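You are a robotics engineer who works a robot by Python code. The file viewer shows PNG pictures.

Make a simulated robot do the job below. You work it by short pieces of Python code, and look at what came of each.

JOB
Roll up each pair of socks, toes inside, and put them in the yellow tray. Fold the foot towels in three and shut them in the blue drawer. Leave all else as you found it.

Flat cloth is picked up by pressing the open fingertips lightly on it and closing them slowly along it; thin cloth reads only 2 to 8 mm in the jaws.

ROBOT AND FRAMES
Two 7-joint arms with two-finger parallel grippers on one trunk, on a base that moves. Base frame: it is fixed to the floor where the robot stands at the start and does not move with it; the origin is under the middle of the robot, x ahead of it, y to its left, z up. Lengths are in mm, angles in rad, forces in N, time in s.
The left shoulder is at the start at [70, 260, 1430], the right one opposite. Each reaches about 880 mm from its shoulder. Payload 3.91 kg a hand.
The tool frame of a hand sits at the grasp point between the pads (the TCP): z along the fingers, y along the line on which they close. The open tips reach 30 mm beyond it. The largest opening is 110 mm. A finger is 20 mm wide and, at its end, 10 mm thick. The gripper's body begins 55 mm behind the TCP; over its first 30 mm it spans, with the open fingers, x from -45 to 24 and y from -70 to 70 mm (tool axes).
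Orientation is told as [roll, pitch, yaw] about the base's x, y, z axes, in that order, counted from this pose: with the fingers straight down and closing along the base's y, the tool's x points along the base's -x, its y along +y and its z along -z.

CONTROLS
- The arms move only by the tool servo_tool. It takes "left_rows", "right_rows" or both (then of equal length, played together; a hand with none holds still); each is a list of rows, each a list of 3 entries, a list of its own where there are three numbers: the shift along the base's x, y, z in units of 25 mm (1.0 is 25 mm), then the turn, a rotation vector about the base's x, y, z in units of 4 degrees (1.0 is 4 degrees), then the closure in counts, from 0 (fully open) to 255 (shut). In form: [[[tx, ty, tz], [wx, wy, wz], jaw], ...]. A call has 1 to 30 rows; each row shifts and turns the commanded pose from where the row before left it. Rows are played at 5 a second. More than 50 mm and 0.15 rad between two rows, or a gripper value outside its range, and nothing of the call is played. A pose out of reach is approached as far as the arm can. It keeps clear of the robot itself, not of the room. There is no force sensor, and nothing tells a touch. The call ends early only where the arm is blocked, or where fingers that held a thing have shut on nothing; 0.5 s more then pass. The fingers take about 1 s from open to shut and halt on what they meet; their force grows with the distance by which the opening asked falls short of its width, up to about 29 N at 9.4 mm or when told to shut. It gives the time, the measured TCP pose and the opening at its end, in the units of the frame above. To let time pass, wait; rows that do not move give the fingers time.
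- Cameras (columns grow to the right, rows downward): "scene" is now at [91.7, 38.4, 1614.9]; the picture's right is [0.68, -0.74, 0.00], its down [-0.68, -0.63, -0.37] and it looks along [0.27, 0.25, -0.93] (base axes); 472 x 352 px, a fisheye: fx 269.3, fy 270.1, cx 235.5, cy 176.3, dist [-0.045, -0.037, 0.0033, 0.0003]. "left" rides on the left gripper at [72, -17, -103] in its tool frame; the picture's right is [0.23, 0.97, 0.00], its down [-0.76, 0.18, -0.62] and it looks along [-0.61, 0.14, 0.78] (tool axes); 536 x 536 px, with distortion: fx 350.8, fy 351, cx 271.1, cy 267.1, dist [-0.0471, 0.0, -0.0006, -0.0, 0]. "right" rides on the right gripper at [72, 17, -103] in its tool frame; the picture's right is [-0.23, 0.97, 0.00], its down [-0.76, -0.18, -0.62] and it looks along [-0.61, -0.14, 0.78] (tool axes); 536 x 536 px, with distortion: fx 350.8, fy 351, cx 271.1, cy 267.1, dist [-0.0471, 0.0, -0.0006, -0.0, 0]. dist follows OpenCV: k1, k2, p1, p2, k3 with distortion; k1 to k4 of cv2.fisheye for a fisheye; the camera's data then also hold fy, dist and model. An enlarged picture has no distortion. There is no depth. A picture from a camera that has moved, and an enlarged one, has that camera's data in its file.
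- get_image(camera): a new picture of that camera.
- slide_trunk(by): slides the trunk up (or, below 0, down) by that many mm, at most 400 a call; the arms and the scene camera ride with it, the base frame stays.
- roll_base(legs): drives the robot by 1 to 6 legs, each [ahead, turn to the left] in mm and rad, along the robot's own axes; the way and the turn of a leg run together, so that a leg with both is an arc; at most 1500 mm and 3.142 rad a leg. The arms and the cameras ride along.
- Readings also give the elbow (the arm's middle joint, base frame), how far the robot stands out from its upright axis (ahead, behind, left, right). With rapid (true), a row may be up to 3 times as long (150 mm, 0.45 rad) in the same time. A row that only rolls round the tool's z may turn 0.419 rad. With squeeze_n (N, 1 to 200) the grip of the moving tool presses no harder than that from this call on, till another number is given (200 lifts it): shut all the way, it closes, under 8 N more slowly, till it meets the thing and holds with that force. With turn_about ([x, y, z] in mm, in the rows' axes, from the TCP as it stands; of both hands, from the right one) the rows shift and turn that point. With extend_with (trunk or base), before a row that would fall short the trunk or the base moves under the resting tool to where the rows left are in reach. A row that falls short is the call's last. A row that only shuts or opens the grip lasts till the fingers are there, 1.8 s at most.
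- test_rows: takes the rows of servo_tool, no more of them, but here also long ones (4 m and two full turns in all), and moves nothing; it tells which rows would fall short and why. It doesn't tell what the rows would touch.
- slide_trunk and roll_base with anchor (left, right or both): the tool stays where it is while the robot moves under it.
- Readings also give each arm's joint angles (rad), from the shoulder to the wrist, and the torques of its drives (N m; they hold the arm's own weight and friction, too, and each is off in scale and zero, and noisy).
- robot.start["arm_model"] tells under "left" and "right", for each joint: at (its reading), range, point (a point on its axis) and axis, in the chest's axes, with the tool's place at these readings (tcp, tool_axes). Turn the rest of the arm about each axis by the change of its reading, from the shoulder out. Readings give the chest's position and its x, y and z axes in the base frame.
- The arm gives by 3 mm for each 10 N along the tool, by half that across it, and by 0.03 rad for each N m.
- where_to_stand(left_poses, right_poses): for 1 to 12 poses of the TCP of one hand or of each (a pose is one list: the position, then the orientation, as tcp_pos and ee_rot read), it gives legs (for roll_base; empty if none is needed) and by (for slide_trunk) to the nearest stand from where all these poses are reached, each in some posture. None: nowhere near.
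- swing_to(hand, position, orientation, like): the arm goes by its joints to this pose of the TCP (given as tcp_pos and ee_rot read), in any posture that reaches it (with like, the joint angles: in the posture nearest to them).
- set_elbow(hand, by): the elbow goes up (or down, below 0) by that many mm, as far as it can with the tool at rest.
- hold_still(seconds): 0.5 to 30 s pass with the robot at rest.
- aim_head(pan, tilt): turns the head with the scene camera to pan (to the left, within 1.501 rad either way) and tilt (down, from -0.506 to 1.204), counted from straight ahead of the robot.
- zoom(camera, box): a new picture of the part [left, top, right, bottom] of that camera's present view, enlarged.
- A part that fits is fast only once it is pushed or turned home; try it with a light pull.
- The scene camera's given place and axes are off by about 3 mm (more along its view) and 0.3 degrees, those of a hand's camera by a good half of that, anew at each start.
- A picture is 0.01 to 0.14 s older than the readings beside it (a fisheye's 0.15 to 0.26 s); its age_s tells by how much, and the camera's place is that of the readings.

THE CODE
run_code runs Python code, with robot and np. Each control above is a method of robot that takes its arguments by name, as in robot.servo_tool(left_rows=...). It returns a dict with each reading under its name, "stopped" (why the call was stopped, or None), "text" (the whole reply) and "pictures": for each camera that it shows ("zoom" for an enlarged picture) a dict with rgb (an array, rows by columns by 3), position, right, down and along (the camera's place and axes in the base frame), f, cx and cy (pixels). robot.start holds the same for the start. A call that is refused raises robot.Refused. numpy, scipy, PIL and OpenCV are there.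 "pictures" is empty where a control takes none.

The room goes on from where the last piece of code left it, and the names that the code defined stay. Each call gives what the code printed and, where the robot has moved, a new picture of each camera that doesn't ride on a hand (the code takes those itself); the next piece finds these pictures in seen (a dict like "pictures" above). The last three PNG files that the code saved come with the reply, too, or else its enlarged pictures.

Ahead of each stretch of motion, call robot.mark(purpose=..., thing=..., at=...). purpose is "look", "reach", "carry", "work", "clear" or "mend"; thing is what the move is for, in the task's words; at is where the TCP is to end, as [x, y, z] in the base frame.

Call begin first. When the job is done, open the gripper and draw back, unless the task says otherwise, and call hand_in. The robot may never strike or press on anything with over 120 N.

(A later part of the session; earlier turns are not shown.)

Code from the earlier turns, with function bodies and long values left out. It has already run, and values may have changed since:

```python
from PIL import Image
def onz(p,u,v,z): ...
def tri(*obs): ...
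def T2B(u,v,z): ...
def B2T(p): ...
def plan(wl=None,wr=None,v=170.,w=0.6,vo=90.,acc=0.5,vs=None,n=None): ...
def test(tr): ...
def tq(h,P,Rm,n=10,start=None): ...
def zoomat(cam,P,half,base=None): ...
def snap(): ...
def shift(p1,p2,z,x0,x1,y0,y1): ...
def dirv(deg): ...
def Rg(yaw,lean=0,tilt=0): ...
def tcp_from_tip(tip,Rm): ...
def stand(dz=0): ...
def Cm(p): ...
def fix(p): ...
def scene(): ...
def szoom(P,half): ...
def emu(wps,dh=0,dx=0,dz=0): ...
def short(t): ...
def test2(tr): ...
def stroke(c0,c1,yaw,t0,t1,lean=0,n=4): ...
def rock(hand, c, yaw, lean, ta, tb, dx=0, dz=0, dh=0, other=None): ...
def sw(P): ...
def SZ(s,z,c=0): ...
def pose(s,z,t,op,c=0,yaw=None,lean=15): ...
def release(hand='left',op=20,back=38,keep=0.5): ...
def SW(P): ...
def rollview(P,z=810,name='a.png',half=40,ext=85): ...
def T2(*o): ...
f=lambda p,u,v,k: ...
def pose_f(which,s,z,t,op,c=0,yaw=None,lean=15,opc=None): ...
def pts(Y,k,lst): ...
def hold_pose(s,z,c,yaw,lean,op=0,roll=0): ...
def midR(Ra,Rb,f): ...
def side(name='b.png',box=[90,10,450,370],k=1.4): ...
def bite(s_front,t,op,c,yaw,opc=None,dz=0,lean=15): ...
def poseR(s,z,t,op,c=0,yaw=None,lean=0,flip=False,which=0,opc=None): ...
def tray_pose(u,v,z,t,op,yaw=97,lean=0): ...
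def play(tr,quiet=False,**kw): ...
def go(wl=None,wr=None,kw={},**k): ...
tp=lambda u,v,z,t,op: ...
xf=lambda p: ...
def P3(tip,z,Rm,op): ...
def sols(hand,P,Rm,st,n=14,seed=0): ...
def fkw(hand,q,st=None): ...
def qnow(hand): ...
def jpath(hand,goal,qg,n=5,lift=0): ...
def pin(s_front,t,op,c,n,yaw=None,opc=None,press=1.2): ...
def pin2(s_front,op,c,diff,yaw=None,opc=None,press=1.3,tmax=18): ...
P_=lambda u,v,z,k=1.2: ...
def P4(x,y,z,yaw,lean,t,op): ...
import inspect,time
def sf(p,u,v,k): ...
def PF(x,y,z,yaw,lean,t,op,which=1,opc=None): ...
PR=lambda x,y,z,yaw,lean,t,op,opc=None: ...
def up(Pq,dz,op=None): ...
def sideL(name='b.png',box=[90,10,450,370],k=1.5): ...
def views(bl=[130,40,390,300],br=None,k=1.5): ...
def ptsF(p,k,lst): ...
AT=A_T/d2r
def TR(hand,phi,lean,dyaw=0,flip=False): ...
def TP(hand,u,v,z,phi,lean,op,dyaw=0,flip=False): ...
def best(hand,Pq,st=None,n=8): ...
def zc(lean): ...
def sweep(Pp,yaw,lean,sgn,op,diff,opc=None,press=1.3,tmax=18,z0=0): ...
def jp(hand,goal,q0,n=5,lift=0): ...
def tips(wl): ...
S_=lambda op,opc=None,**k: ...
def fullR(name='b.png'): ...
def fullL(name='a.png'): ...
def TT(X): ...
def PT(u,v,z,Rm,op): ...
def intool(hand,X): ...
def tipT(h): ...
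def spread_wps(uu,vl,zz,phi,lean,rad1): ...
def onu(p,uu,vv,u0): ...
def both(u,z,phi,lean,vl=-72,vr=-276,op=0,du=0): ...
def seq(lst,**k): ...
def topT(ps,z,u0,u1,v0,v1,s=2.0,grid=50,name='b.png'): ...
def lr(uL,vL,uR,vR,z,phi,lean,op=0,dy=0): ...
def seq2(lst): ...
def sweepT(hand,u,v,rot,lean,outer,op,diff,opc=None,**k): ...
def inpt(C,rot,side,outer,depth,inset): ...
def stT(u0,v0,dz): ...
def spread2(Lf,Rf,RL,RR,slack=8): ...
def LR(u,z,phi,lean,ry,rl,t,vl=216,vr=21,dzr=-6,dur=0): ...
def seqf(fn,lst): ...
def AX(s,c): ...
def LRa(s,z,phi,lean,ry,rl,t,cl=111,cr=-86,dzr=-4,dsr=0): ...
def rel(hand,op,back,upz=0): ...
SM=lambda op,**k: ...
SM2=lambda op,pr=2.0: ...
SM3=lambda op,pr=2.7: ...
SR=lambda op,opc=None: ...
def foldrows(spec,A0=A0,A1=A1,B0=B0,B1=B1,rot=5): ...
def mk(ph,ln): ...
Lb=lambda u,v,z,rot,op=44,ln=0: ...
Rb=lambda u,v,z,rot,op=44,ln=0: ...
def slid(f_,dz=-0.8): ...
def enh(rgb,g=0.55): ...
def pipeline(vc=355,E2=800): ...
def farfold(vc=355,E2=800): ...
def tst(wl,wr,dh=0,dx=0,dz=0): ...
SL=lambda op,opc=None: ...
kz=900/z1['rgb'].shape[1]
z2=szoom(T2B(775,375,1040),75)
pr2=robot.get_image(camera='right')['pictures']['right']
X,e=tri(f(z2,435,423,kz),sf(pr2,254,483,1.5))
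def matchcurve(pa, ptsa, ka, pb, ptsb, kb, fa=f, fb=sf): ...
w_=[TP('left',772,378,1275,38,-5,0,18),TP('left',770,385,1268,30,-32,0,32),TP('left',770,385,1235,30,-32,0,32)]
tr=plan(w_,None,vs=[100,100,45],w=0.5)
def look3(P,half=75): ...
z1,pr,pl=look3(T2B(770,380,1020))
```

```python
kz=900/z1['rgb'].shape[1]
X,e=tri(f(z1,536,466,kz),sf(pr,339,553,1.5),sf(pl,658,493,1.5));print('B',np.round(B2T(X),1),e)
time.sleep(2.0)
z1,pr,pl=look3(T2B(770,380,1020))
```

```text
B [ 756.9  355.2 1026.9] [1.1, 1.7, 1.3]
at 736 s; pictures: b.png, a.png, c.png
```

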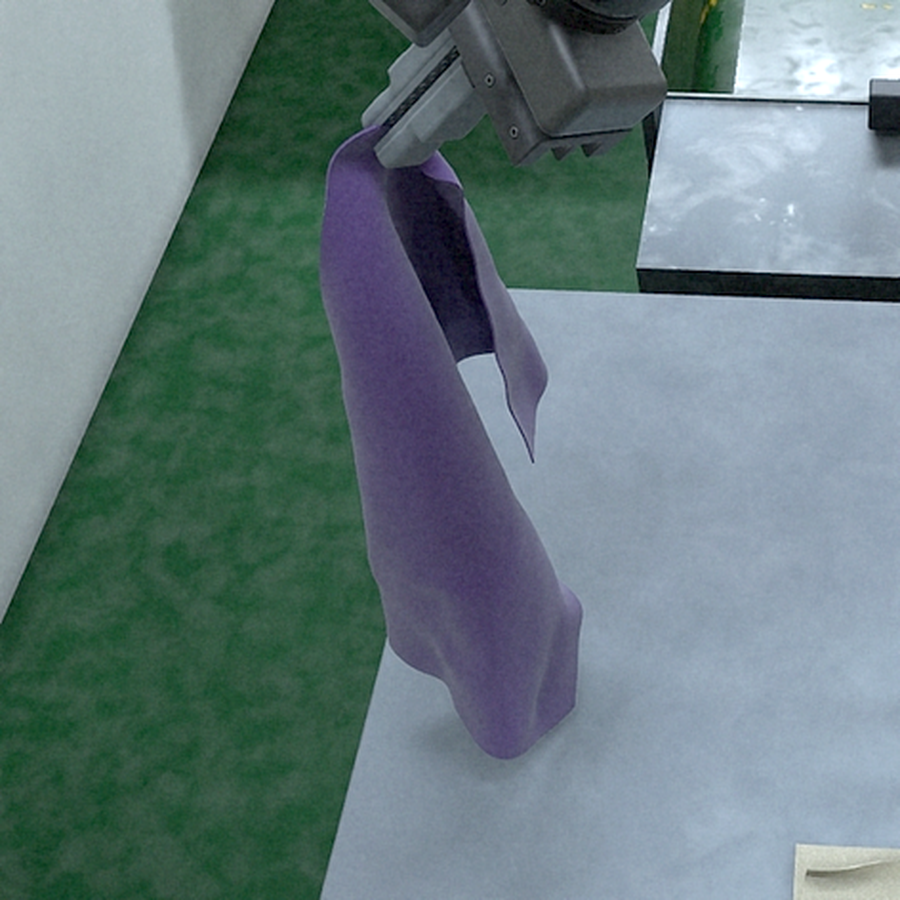

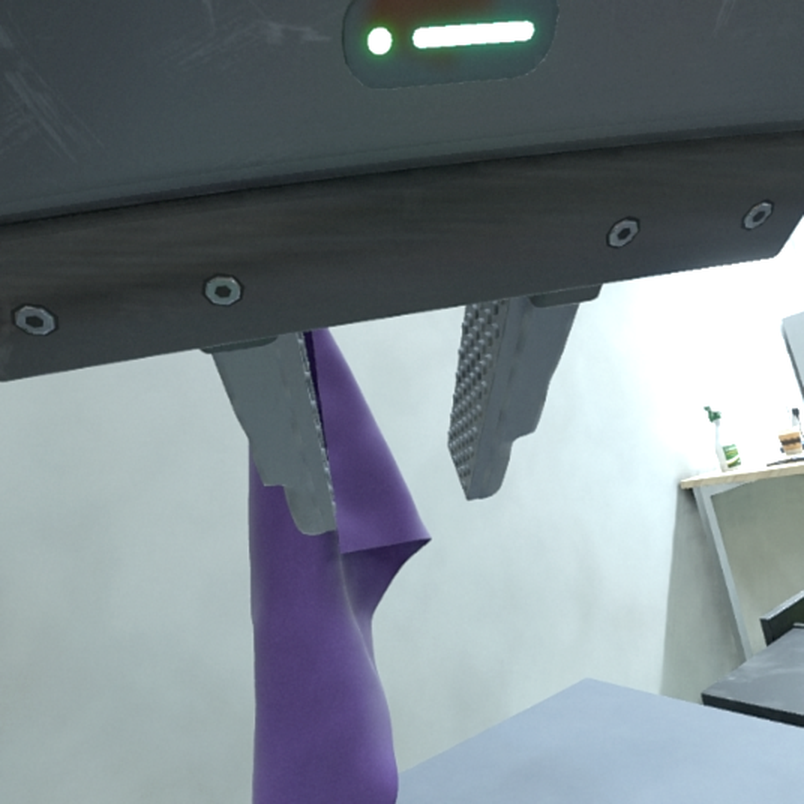

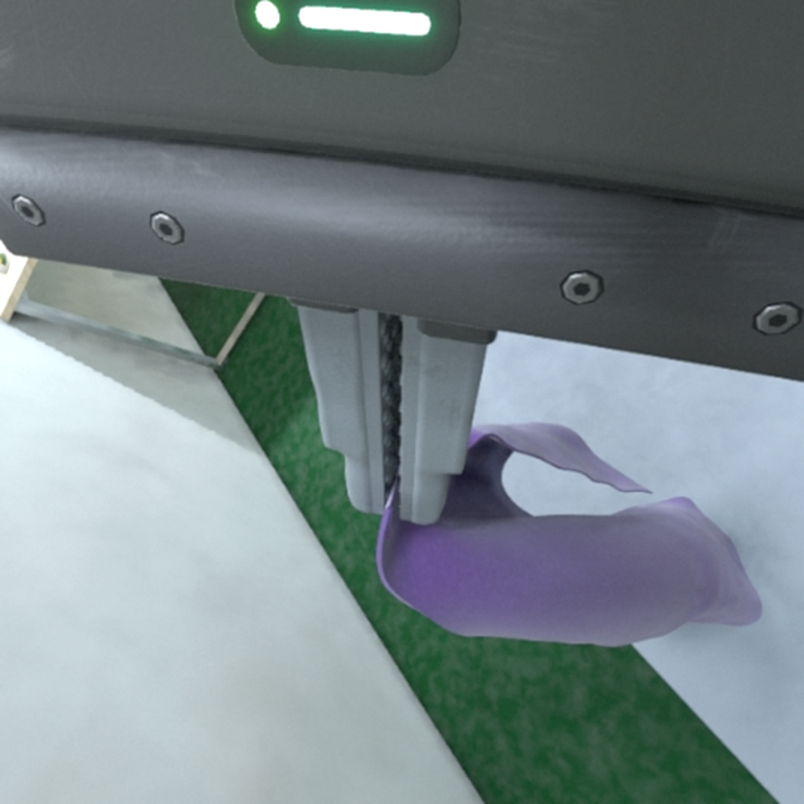

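```python
X,e=tri(f(z1,534,463,kz),sf(pr,341,554,1.5),sf(pl,652,492,1.5));Bc=B2T(X);print('B',np.round(Bc,1),e)
print('long edge');matchcurve(z1,[(534,463),(535,430),(540,405),(548,380)],kz,pr,[(341,554),(370,549),(400,544),(431,540)],1.5)
print('short edge');matchcurve(z1,[(534,463),(523,435),(510,408),(502,375),(494,335)],kz,pl,[(652,492),(622,490),(595,478),(575,470),(545,460),(510,446)],1.5)
for yw in (5,15,25,35):
    Rm=Rg(yw+AT,78)
    d=Rm[:,2];tipB=T2B(Bc[0]+20,Bc[1]+3,Bc[2]+20)
    w_=[(tcp_from_tip(tipB-d*90,Rm),Rm,32),(tcp_from_tip(tipB,Rm),Rm,32)]
    print(yw,np.round(d,2),test2(plan(None,w_))[:110])
```

```text
B [ 759.5  356.9 1025.7] [0.9, 1.2, 1.0]
long edge
(534, 463) [341. 554.] [ 760.4  357.8 1025.3] [0.8, 0.8]
(535, 430) [366. 550.] [ 782.8  361.3 1023.9] [0.0, 0.0]
(540, 405) [388. 546.] [ 801.1  361.8 1022.5] [0.0, 0.0]
(548, 380) [411. 543.] [ 820.6  360.6 1020.8] [0.0, 0.0]
short edge
(534, 463) [647. 492.] [ 761.2  358.5 1022.9] [0.0, 0.0]
(523, 435) [635. 491.] [ 761.4  360.3 1047.4] [0.0, 0.0]
(510, 408) [534. 455.] [858.9 402.4 944.7] [0.0, 0.0]
(502, 375) [525. 452.] [848.  397.  990.2] [0.1, 0.1]
(494, 335) [549. 461.] [ 794.5  373.9 1087.8] [0.0, 0.0]
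5 [ 0.96  0.2  -0.21] row 10, 11 (row 10: the arm would meet the robot's body; short by 14.0 mm and 0.122 rad; another posture of th
15 [ 0.91  0.36 -0.21] row 10 (row 10: the arm would meet the robot's body; short by 7.0 mm and 0.035 rad; another posture of the arm
25 [ 0.83  0.51 -0.21] OK
35 [ 0.73  0.65 -0.21] OK
at 736 s; pictures: scene
```

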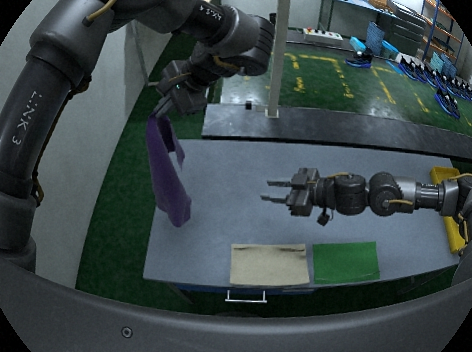

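```python
for ln in (84,90,97):
  for yw in (20,28,36):
    Rm=Rg(yw+AT,ln)
    d=Rm[:,2];tipB=T2B(Bc[0]+22,Bc[1]+4,Bc[2]+18)
    w_=[(tcp_from_tip(tipB-d*100,Rm),Rm,32),(tcp_from_tip(tipB,Rm),Rm,32)]
    print(ln,yw,np.round(d,2),test2(plan(None,w_))[:110])
```

```text
84 20 [ 0.89  0.45 -0.1 ] OK
84 28 [ 0.82  0.57 -0.1 ] OK
84 36 [ 0.73  0.68 -0.1 ] OK
90 20 [ 0.89  0.45 -0.  ] OK
90 28 [ 0.82  0.57 -0.  ] OK
90 36 [ 0.73  0.68 -0.  ] OK
97 20 [0.89 0.45 0.12] row 10, 12 (row 10: the arm would meet the robot's body; short by 6.0 mm and 0.035 rad; the last pose is in re
97 28 [0.82 0.57 0.12] OK
97 36 [0.73 0.67 0.12] OK
at 736 s; pictures: scene
```

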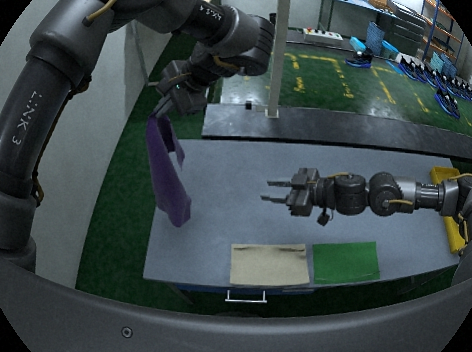

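```python
Rm=Rg(24+AT,91);d=Rm[:,2];tipB=T2B(Bc[0]+22,Bc[1]+4,Bc[2]+18)
PB=lambda back,op=30:(tcp_from_tip(tipB-d*back,Rm),Rm,op)
w_=[PT(680,255,1050,Rg(42+AT,80),32),PB(80),PB(48)]
robot.mark(purpose='reach',thing='purple foot towel (second corner)',at=list(map(float,PB(0)[0])))
go(None,w_,vs=[170,140,70])
z1,pr,pl=look3(T2B(770,380,1020))
```

```text
t=738.7 rows 13 wall 10s | right p=[666.3, 410.8, 1043.7] err=[-0.2  0.3  1.4] op=29.4 q=[ 0.45 -0.1  -1.57  1.24  1.04 -0.28  0.41]
at 739 s; pictures: scene, b.png, a.png, c.png
```

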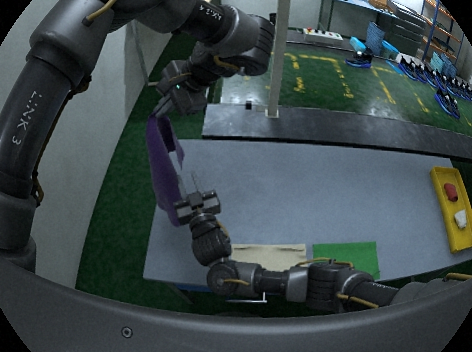

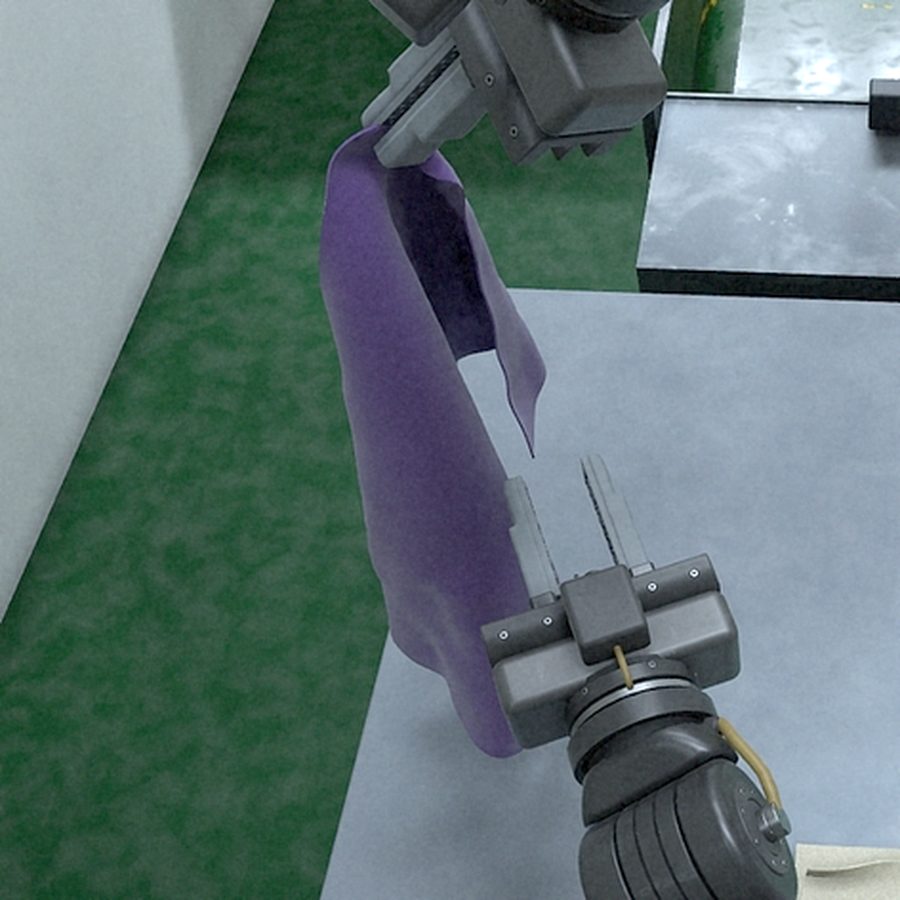

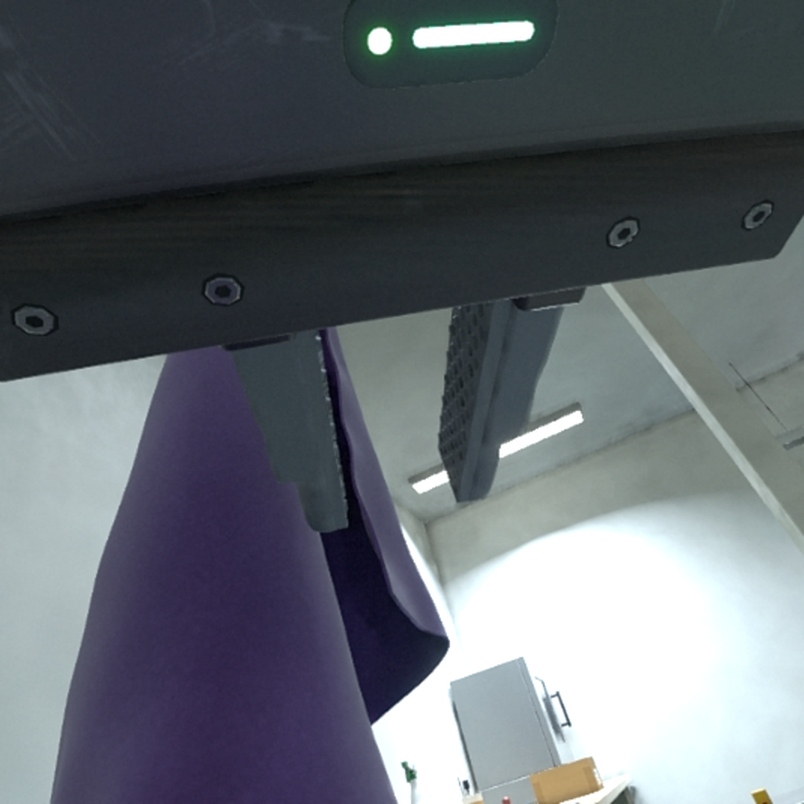

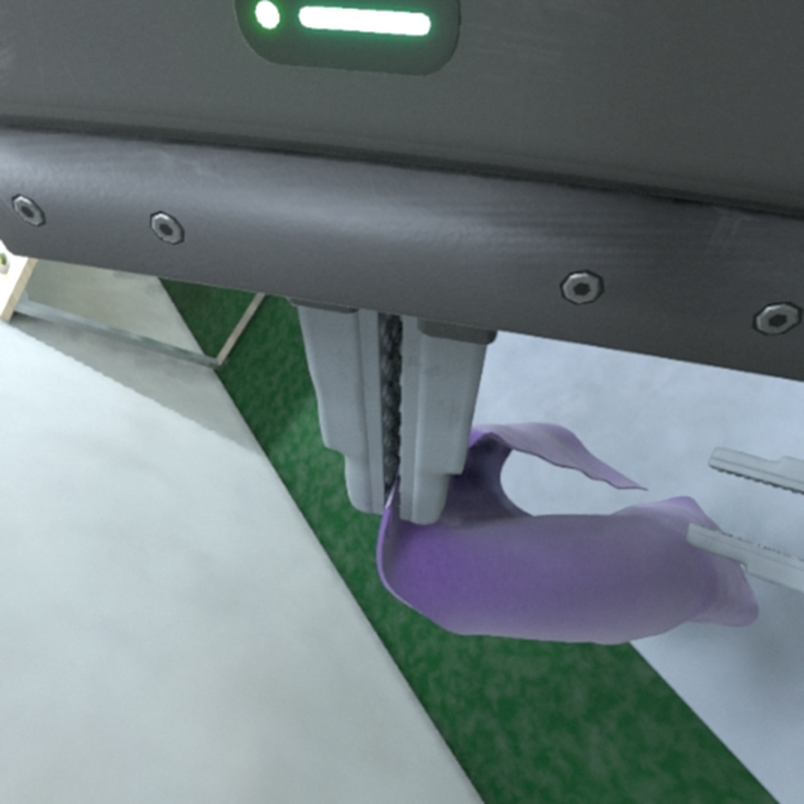

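```python
X,e=tri(f(z1,534,458,kz),sf(pr,393,597,1.5),sf(pl,647,489,1.5));Bc=B2T(X);print('B',np.round(Bc,1),e)
tipB=T2B(Bc[0]+21,Bc[1]+4,Bc[2]+17.5)
go(None,[PB(20,26),PB(0,22)],v=55,vo=30)
z1,pr,pl=look3(T2B(770,365,1040),40)
```

```text
B [ 762.1  357.8 1025.2] [0.8, 0.3, 0.7]
 t=740.7 rows 8 wall 10s | right p=[709.6, 436.3, 1043.0] err=[0.3 0.2 0.8] op=23.3 q=[ 0.55 -0.18 -1.58  1.03  0.97 -0.29  0.58]
at 741 s; pictures: scene, b.png, a.png, c.png
```

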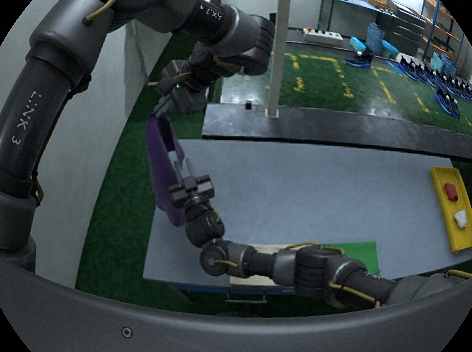

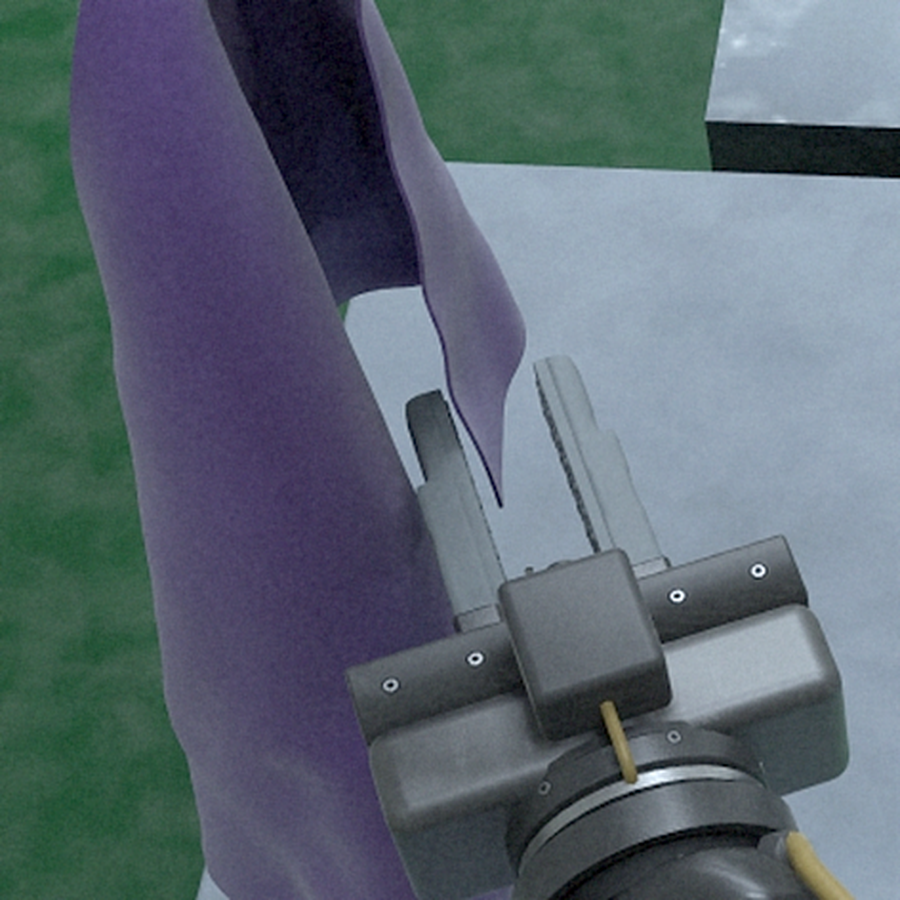

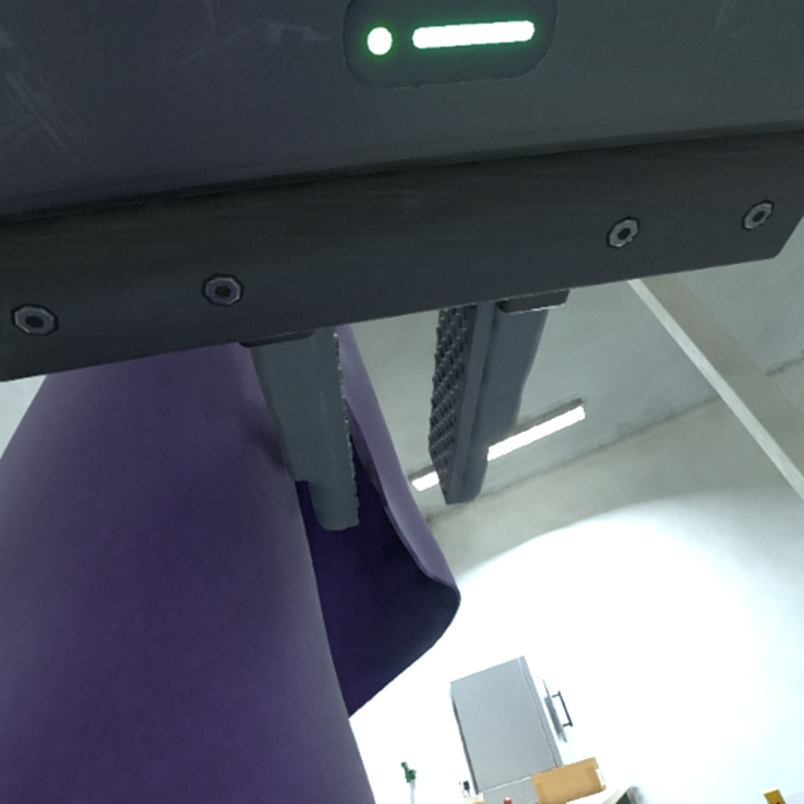

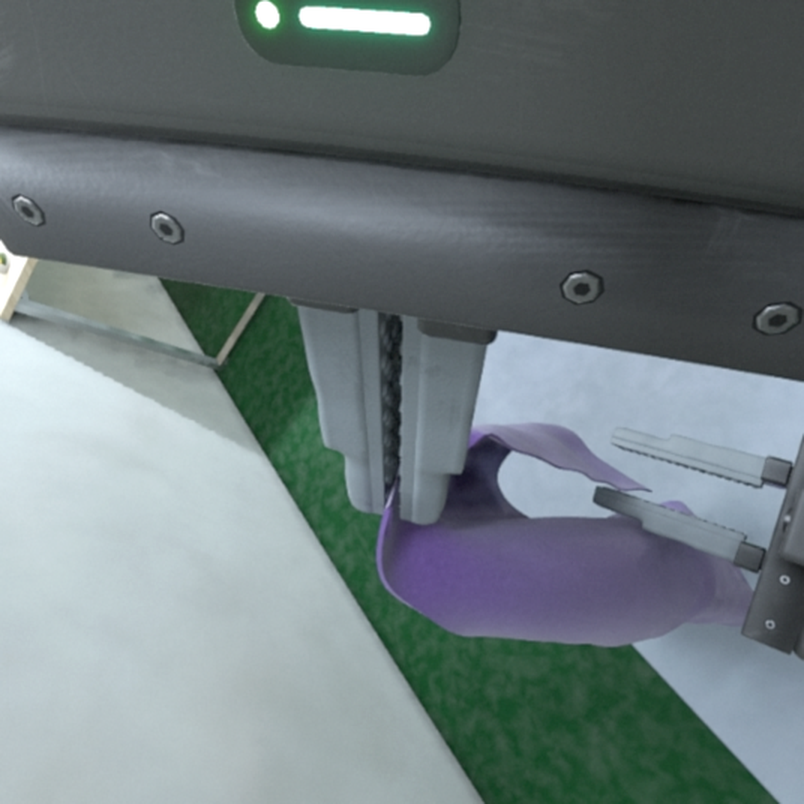

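```python
sh=Rm[:,1]*0
tipB=tipB+T2B(0,1.5,0)-T2B(0,0,0)
robot.mark(purpose='work',thing='purple foot towel (grip the second corner)',at=list(map(float,PB(-8)[0])))
go(None,[PB(-8,12),PB(-8,0)],v=30,vo=25)
z1,pr,pl=look3(T2B(770,365,1040),40)
print(tipT('left'),tipT('right'),np.linalg.norm(tipT('left')-tipT('right')))
```

```text
t=748.2 rows 7 wall 33s | right p=[715.9, 441.6, 1043.3] err=[-0.1 -0.1  0.9] op=2.1 q=[ 0.58 -0.2  -1.62  0.98  0.98 -0.32  0.64]
[ 770.  385. 1235.] [ 790.41  366.5  1042.89] 194.0779445182414
at 748 s; pictures: scene, b.png, a.png, c.png
```

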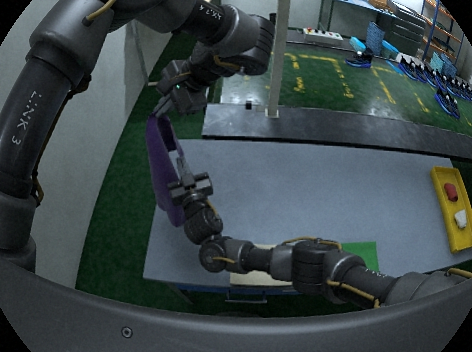

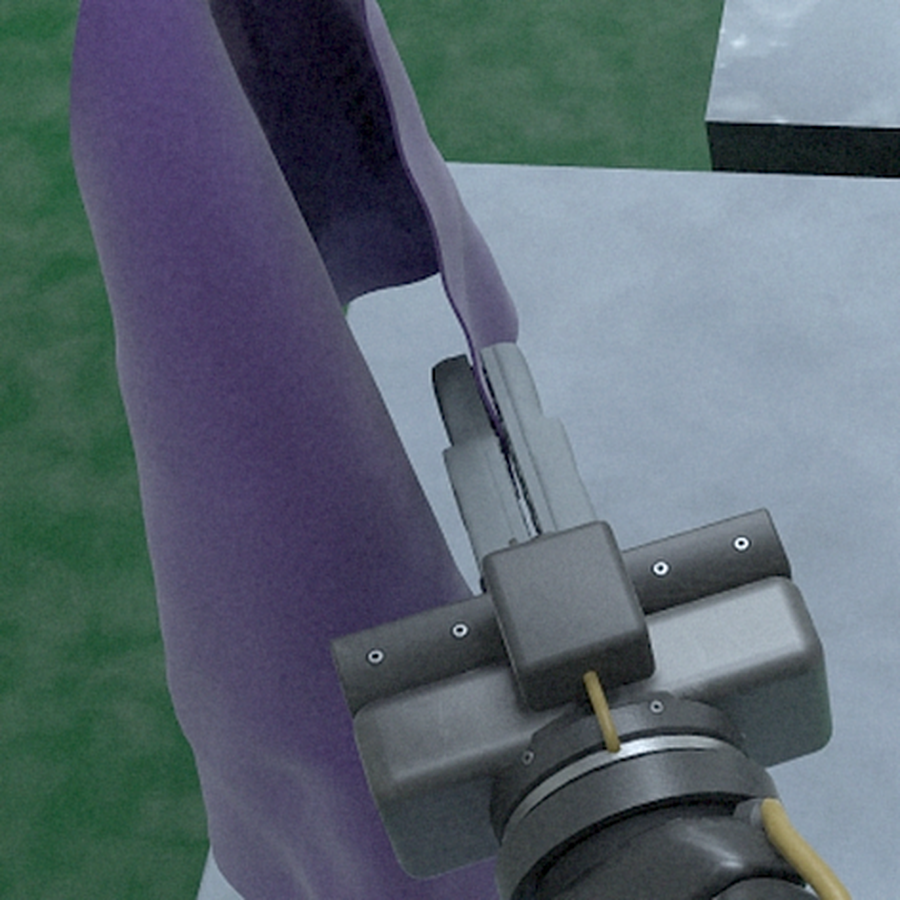

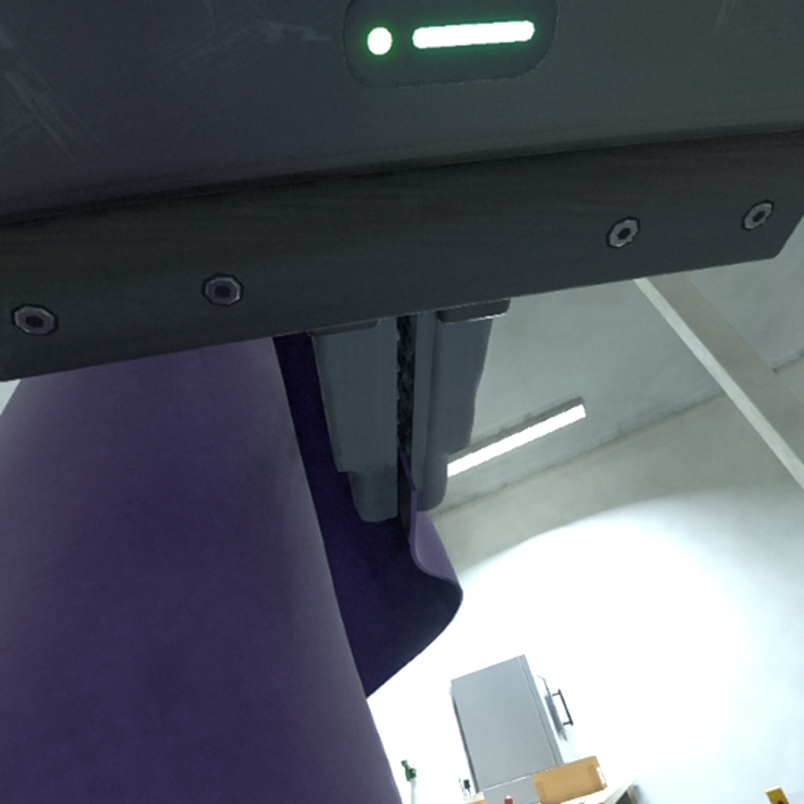

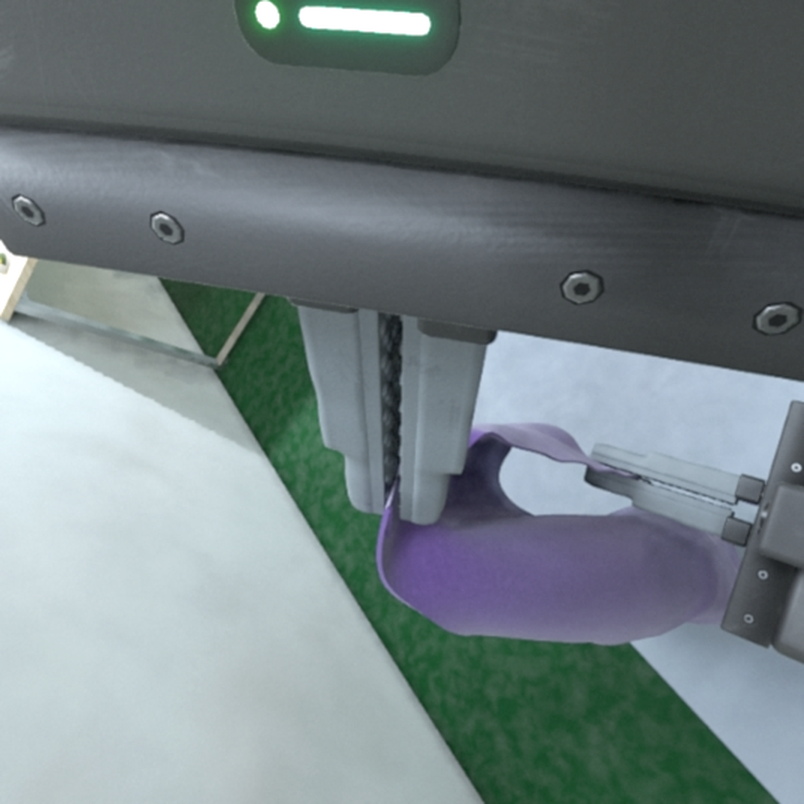

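```python
wl,wr=spread2((792,454,1255),(792,256,1261),TR('left',45,10),TR('right',45,10),slack=10)
for a,b in zip(wl,wr):
    ta=B2T(a[0]+30*a[1][:,2]);tb=B2T(b[0]+30*b[1][:,2]);print(np.round(ta),np.round(tb),round(np.linalg.norm(ta-tb)),np.round(a[1][:,2],2),np.round(b[1][:,2],2))
tr=plan(wl,wr,v=130,w=0.55);print(len(tr['left']),test2(tr))
robot.mark(purpose='work',thing='purple foot towel (spread it)',at=list(map(float,wr[-1][0])))
go(wl,wr,v=130,w=0.55)
z1,pr,pl=look3(T2B(790,355,1080),85)
```

```text
r0 194.0779445182414
[ 776.  402. 1240.] [ 793.  317. 1073.] 188 [ 0.24  0.56 -0.79] [ 0.81  0.56 -0.18]
[ 781.  420. 1245.] [ 794.  280. 1123.] 186 [ 0.46  0.38 -0.8 ] [ 0.75  0.53 -0.39]
[ 787.  437. 1250.] [ 794.  258. 1186.] 190 [ 0.62  0.16 -0.77] [ 0.71  0.42 -0.57]
[ 792.  454. 1255.] [ 792.  256. 1261.] 198 [ 0.71 -0.09 -0.7 ] [ 0.67  0.25 -0.7 ]
17 OK
 t=753.2 rows 17 wall 27s | left p=[711.1, 546.5, 1276.5] err=[-0.6 -0.3  0.6] op=2.7 q=[ 2.08  0.87 -2.12  2.2  -0.82 -0.51  1.12] | right p=[736.4, 339.5, 1282.8] err=[ 0.2 -0.3  0.9] op=1.9 q=[ 1.8  -0.06 -1.64  1.72 -1.42 -0.58  1.71]
at 753 s; pictures: scene, b.png, a.png, c.png
```

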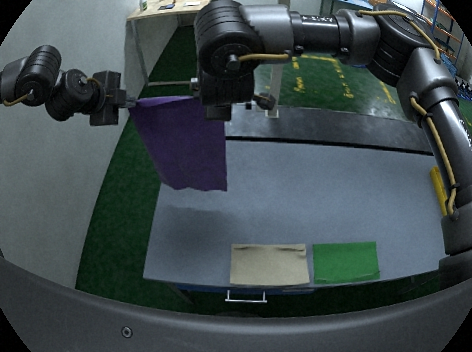

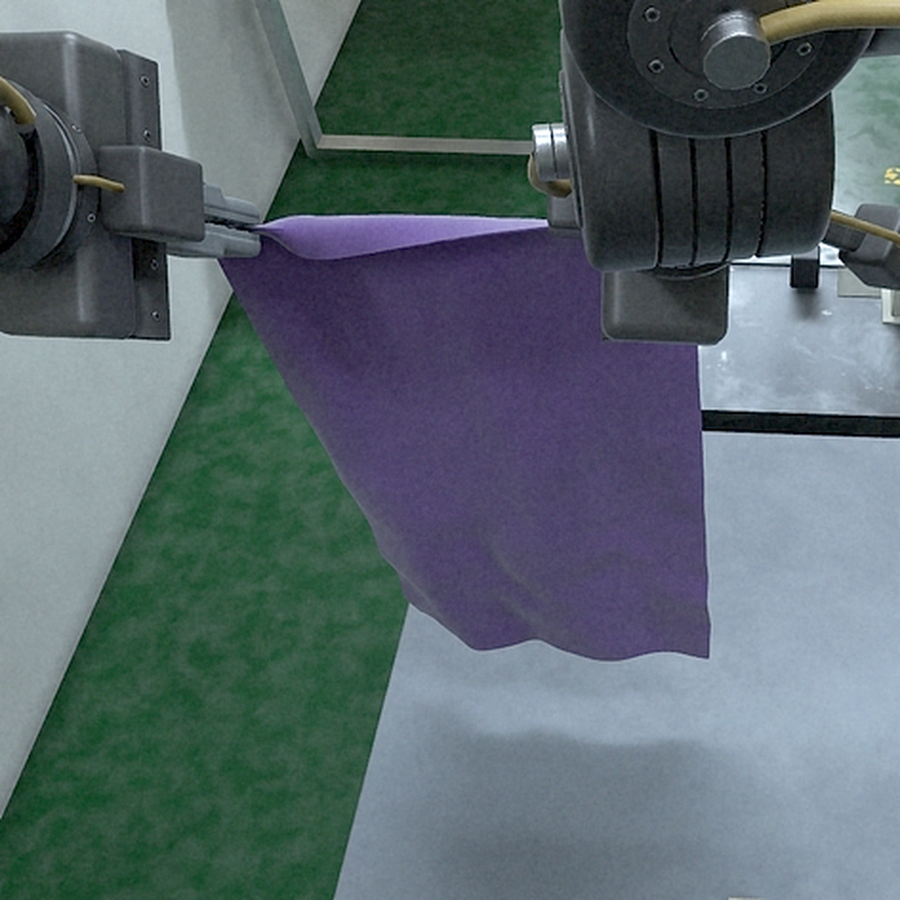

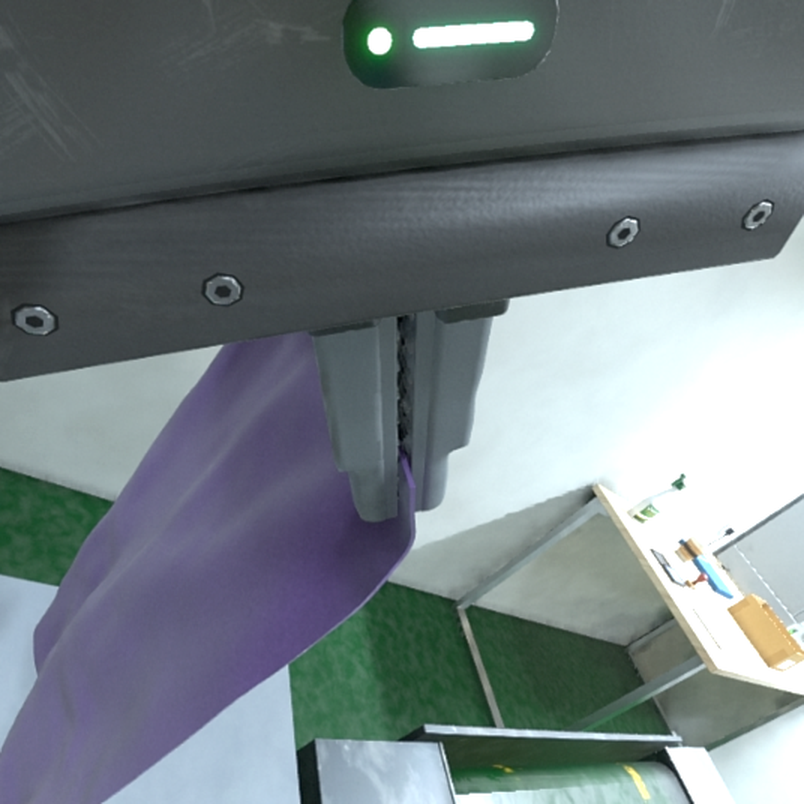

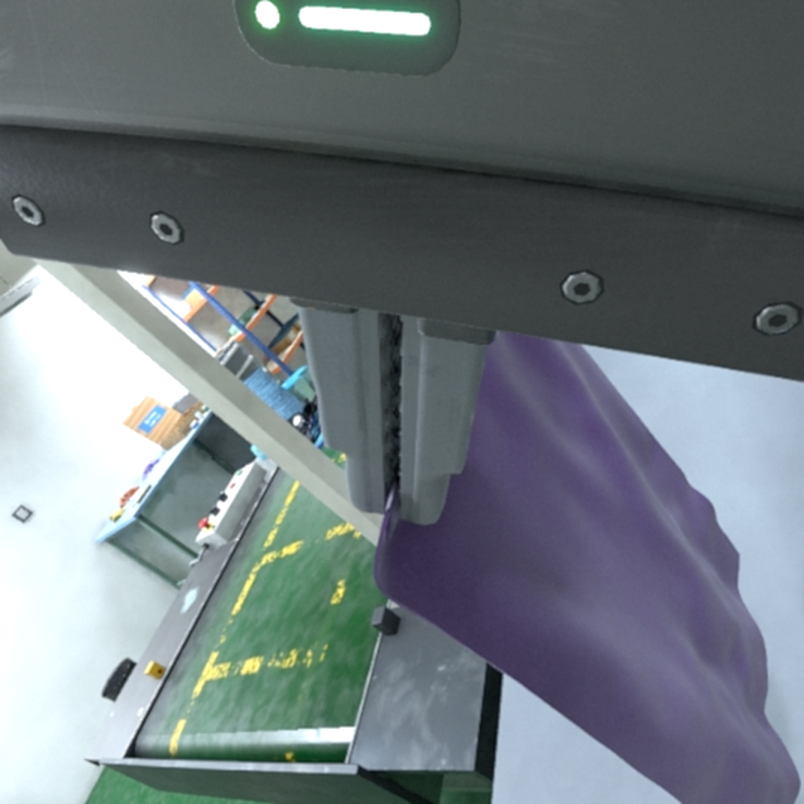

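```python
time.sleep(1.5)
z1,pr,pl=look3(T2B(790,355,1000),70)
```

```text
at 754 s; pictures: b.png, a.png, c.png
```

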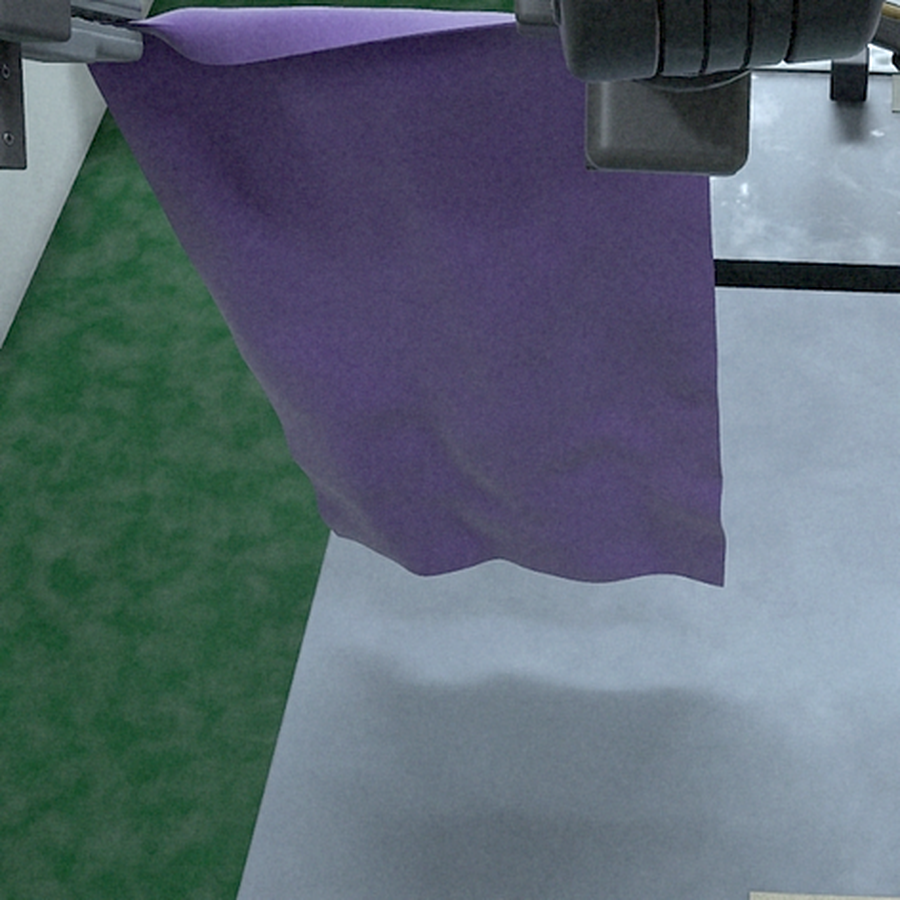

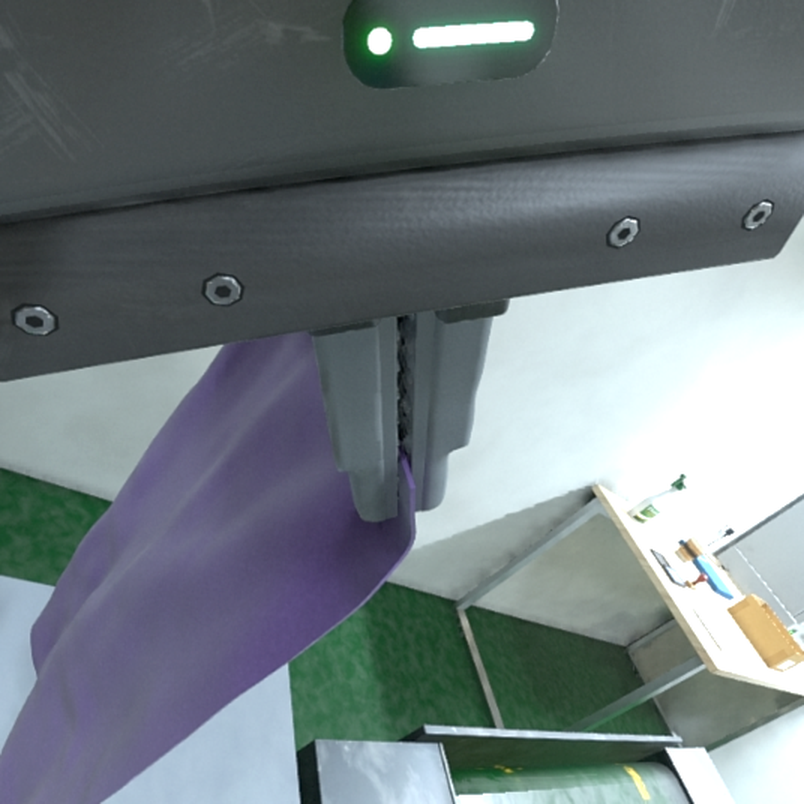

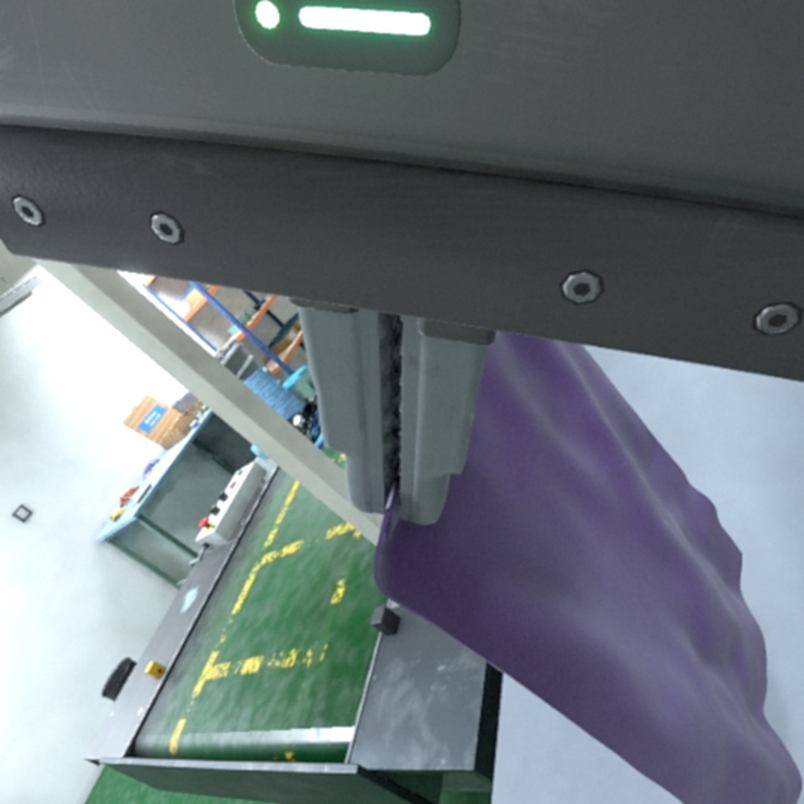

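```python
kz=900/z1['rgb'].shape[1]
X,e=tri(f(z1,723,586,kz),sf(pl,742,553,1.5));print('BR',np.round(B2T(X),1),e)
for q in [(723,586),(600,582),(425,575),(338,536)]: print(q,[np.round(B2T(onz(*f(z1,*q,kz),z)),0) for z in (865,875,885)])
```

```text
BR [789.  236.5 877.9] [1.4, 1.4]
(723, 586) [array([799., 237., 865.]), array([792., 236., 875.]), array([786., 235., 885.])]
(600, 582) [array([798., 308., 865.]), array([792., 307., 875.]), array([786., 305., 885.])]
(425, 575) [array([798., 411., 865.]), array([792., 408., 875.]), array([786., 405., 885.])]
(338, 536) [array([823., 467., 865.]), array([816., 463., 875.]), array([810., 460., 885.])]
at 754 s; pictures: none, as the robot has not moved
```

```python
def two(L,vl=454.5,vr=255.5):
    wl=[TP('left',u,vl,z,ph,ln,0,0) for u,z,ph,ln,du,dz in L];wr=[TP('right',u+du,vr,z+dz,ph,ln,0,0) for u,z,ph,ln,du,dz in L];return wl,wr
wl,wr=two([(795,1222,44,10,0,5),(765,1186,40,12,0,5),(697,1125,35,15,-1,5),(600,1032,28,18,-2,4),(505,932,22,21,-2,4)])
tr=plan(wl,wr,v=170);print(len(tr['left']),test2(tr))
robot.mark(purpose='work',thing='purple foot towel (lay it flat)',at=list(map(float,wl[-1][0])))
go(wl,wr,v=170)
pl=fullL('a.png');pr=fullR('b.png')
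z1=szoom(T2B(680,355,820),70);topT([z1],802,480,900,180,520,2.2,50,'c.png')
```

```text
16 OK
 t=758.1 rows 16 wall 18s | left p=[435.6, 520.4, 958.6] err=[-0.7  0.2  0.6] op=2.7 q=[ 0.94  1.15 -2.16  2.27  0.1  -0.7   0.16] | right p=[460.5, 301.4, 963.0] err=[0.2 0.4 1. ] op=1.9 q=[ 1.16 -0.15 -2.13  1.99 -1.06 -1.08  1.92]
at 759 s; pictures: scene, a.png, b.png, c.png
```

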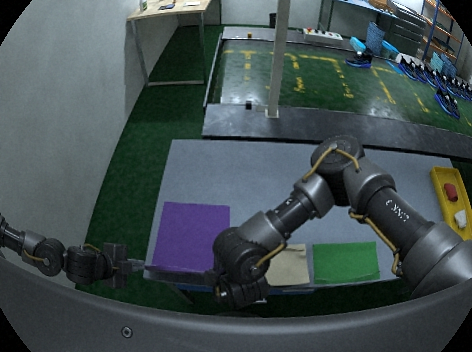

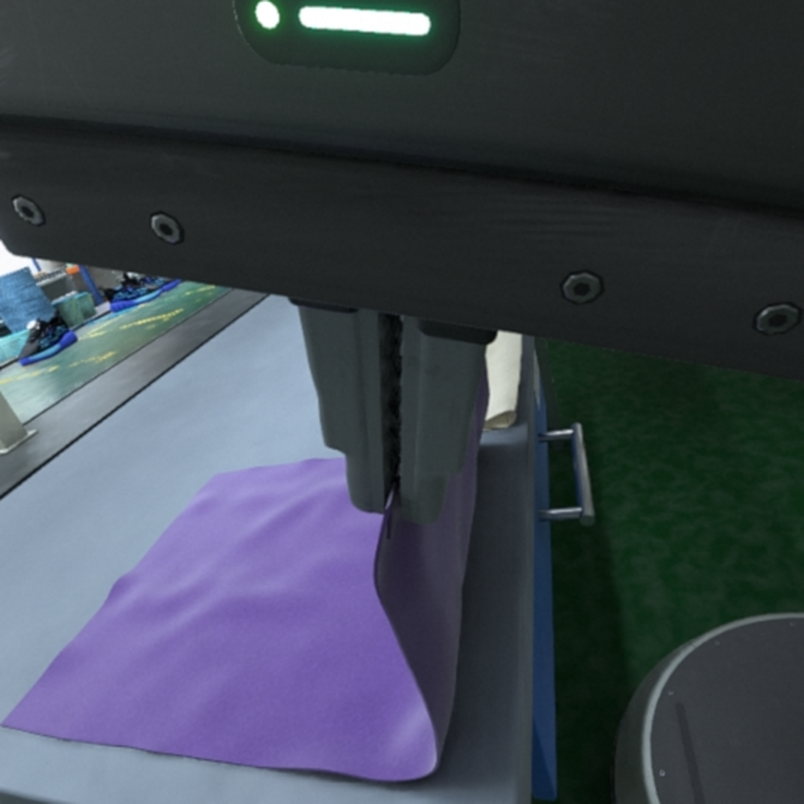

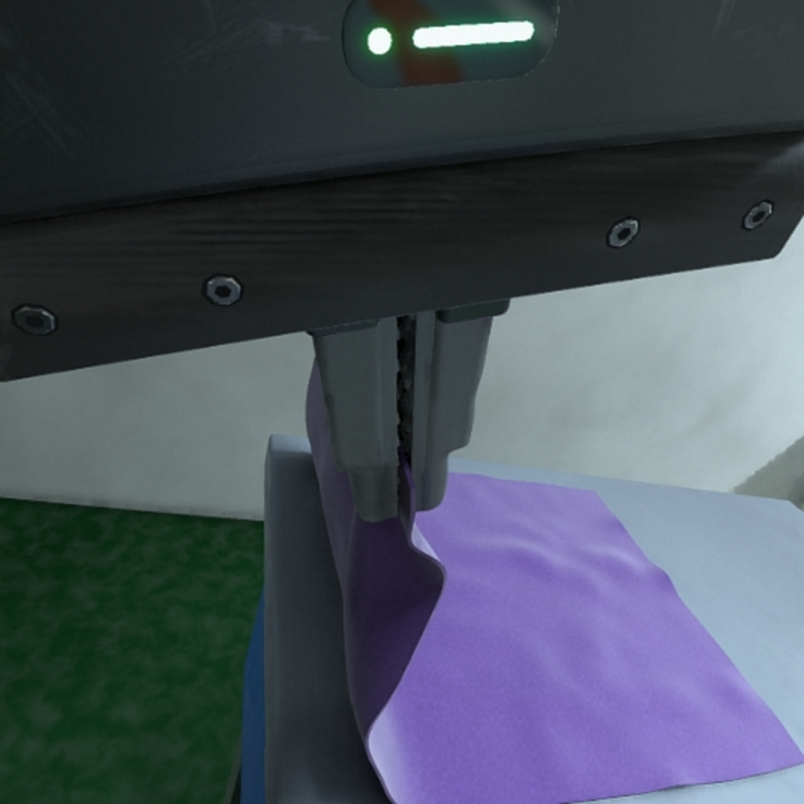

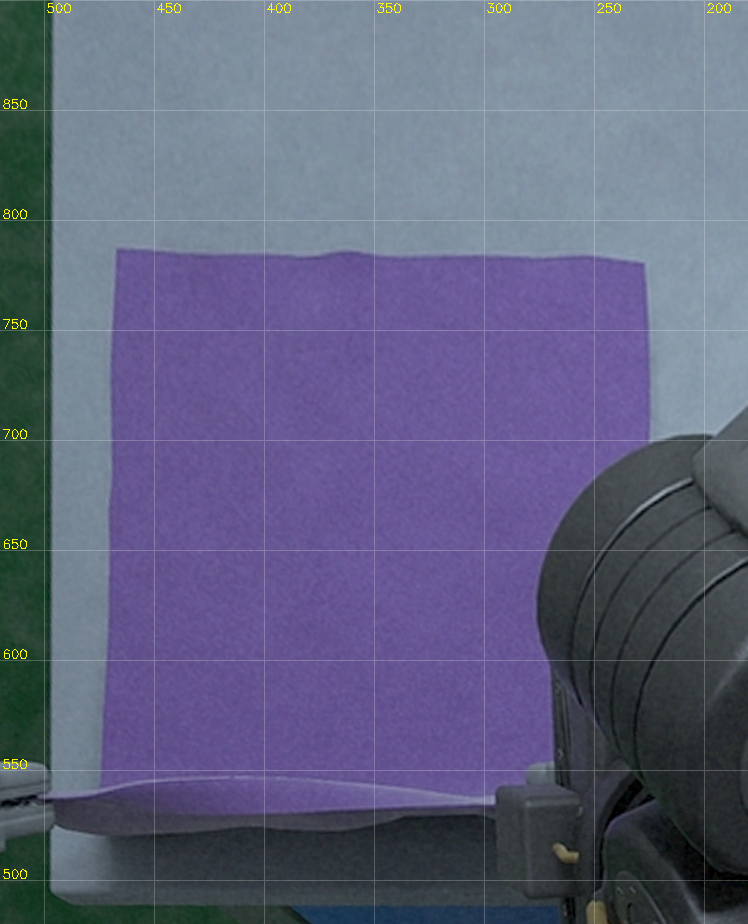

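```python
def two2(L):
    wl=[TP('left',u,vl,z,ph,ln,0,0) for u,z,ph,ln,du,dz,vl,vr in L];wr=[TP('right',u+du,vr,z+dz,ph,ln,0,0) for u,z,ph,ln,du,dz,vl,vr in L];return wl,wr
for phe,lne in [(-38,20),(-32,20),(-26,20)]:
    wl,wr=two2([(520,893,8,21,-2,4,454.5,254.5),(550,873,phe*.3,21,-2,3,454,253.5),(575,846,phe*.7,lne,-1,2,453.5,252.5),(590,819,phe,lne,-1,0,453.5,252)])
    tr=plan(wl,wr,v=100);s=test2(tr);print(phe,len(tr['left']),s)
    if s=='OK':break
robot.mark(purpose='work',thing='purple foot towel (first fold)',at=list(map(float,wl[-1][0])))
go(wl,wr,v=100)
pl=fullL('a.png');pr=fullR('b.png')
z1=szoom(T2B(640,355,820),70);topT([z1],805,460,860,180,520,2.2,50,'c.png')
```

```text
-38 12 OK
 t=761.8 rows 12 wall 20s | left p=[548.3, 531.5, 842.5] err=[-0.2 -0.5  1.3] op=2.5 q=[ 1.08  0.33 -2.27  0.8  -0.93  0.85  0.69] | right p=[572.9, 311.5, 841.9] err=[-0.8  0.1  0.7] op=1.9 q=[ 0.97 -0.34 -2.54  0.37 -0.56  1.07  1.4 ]
at 762 s; pictures: scene, a.png, b.png, c.png
```

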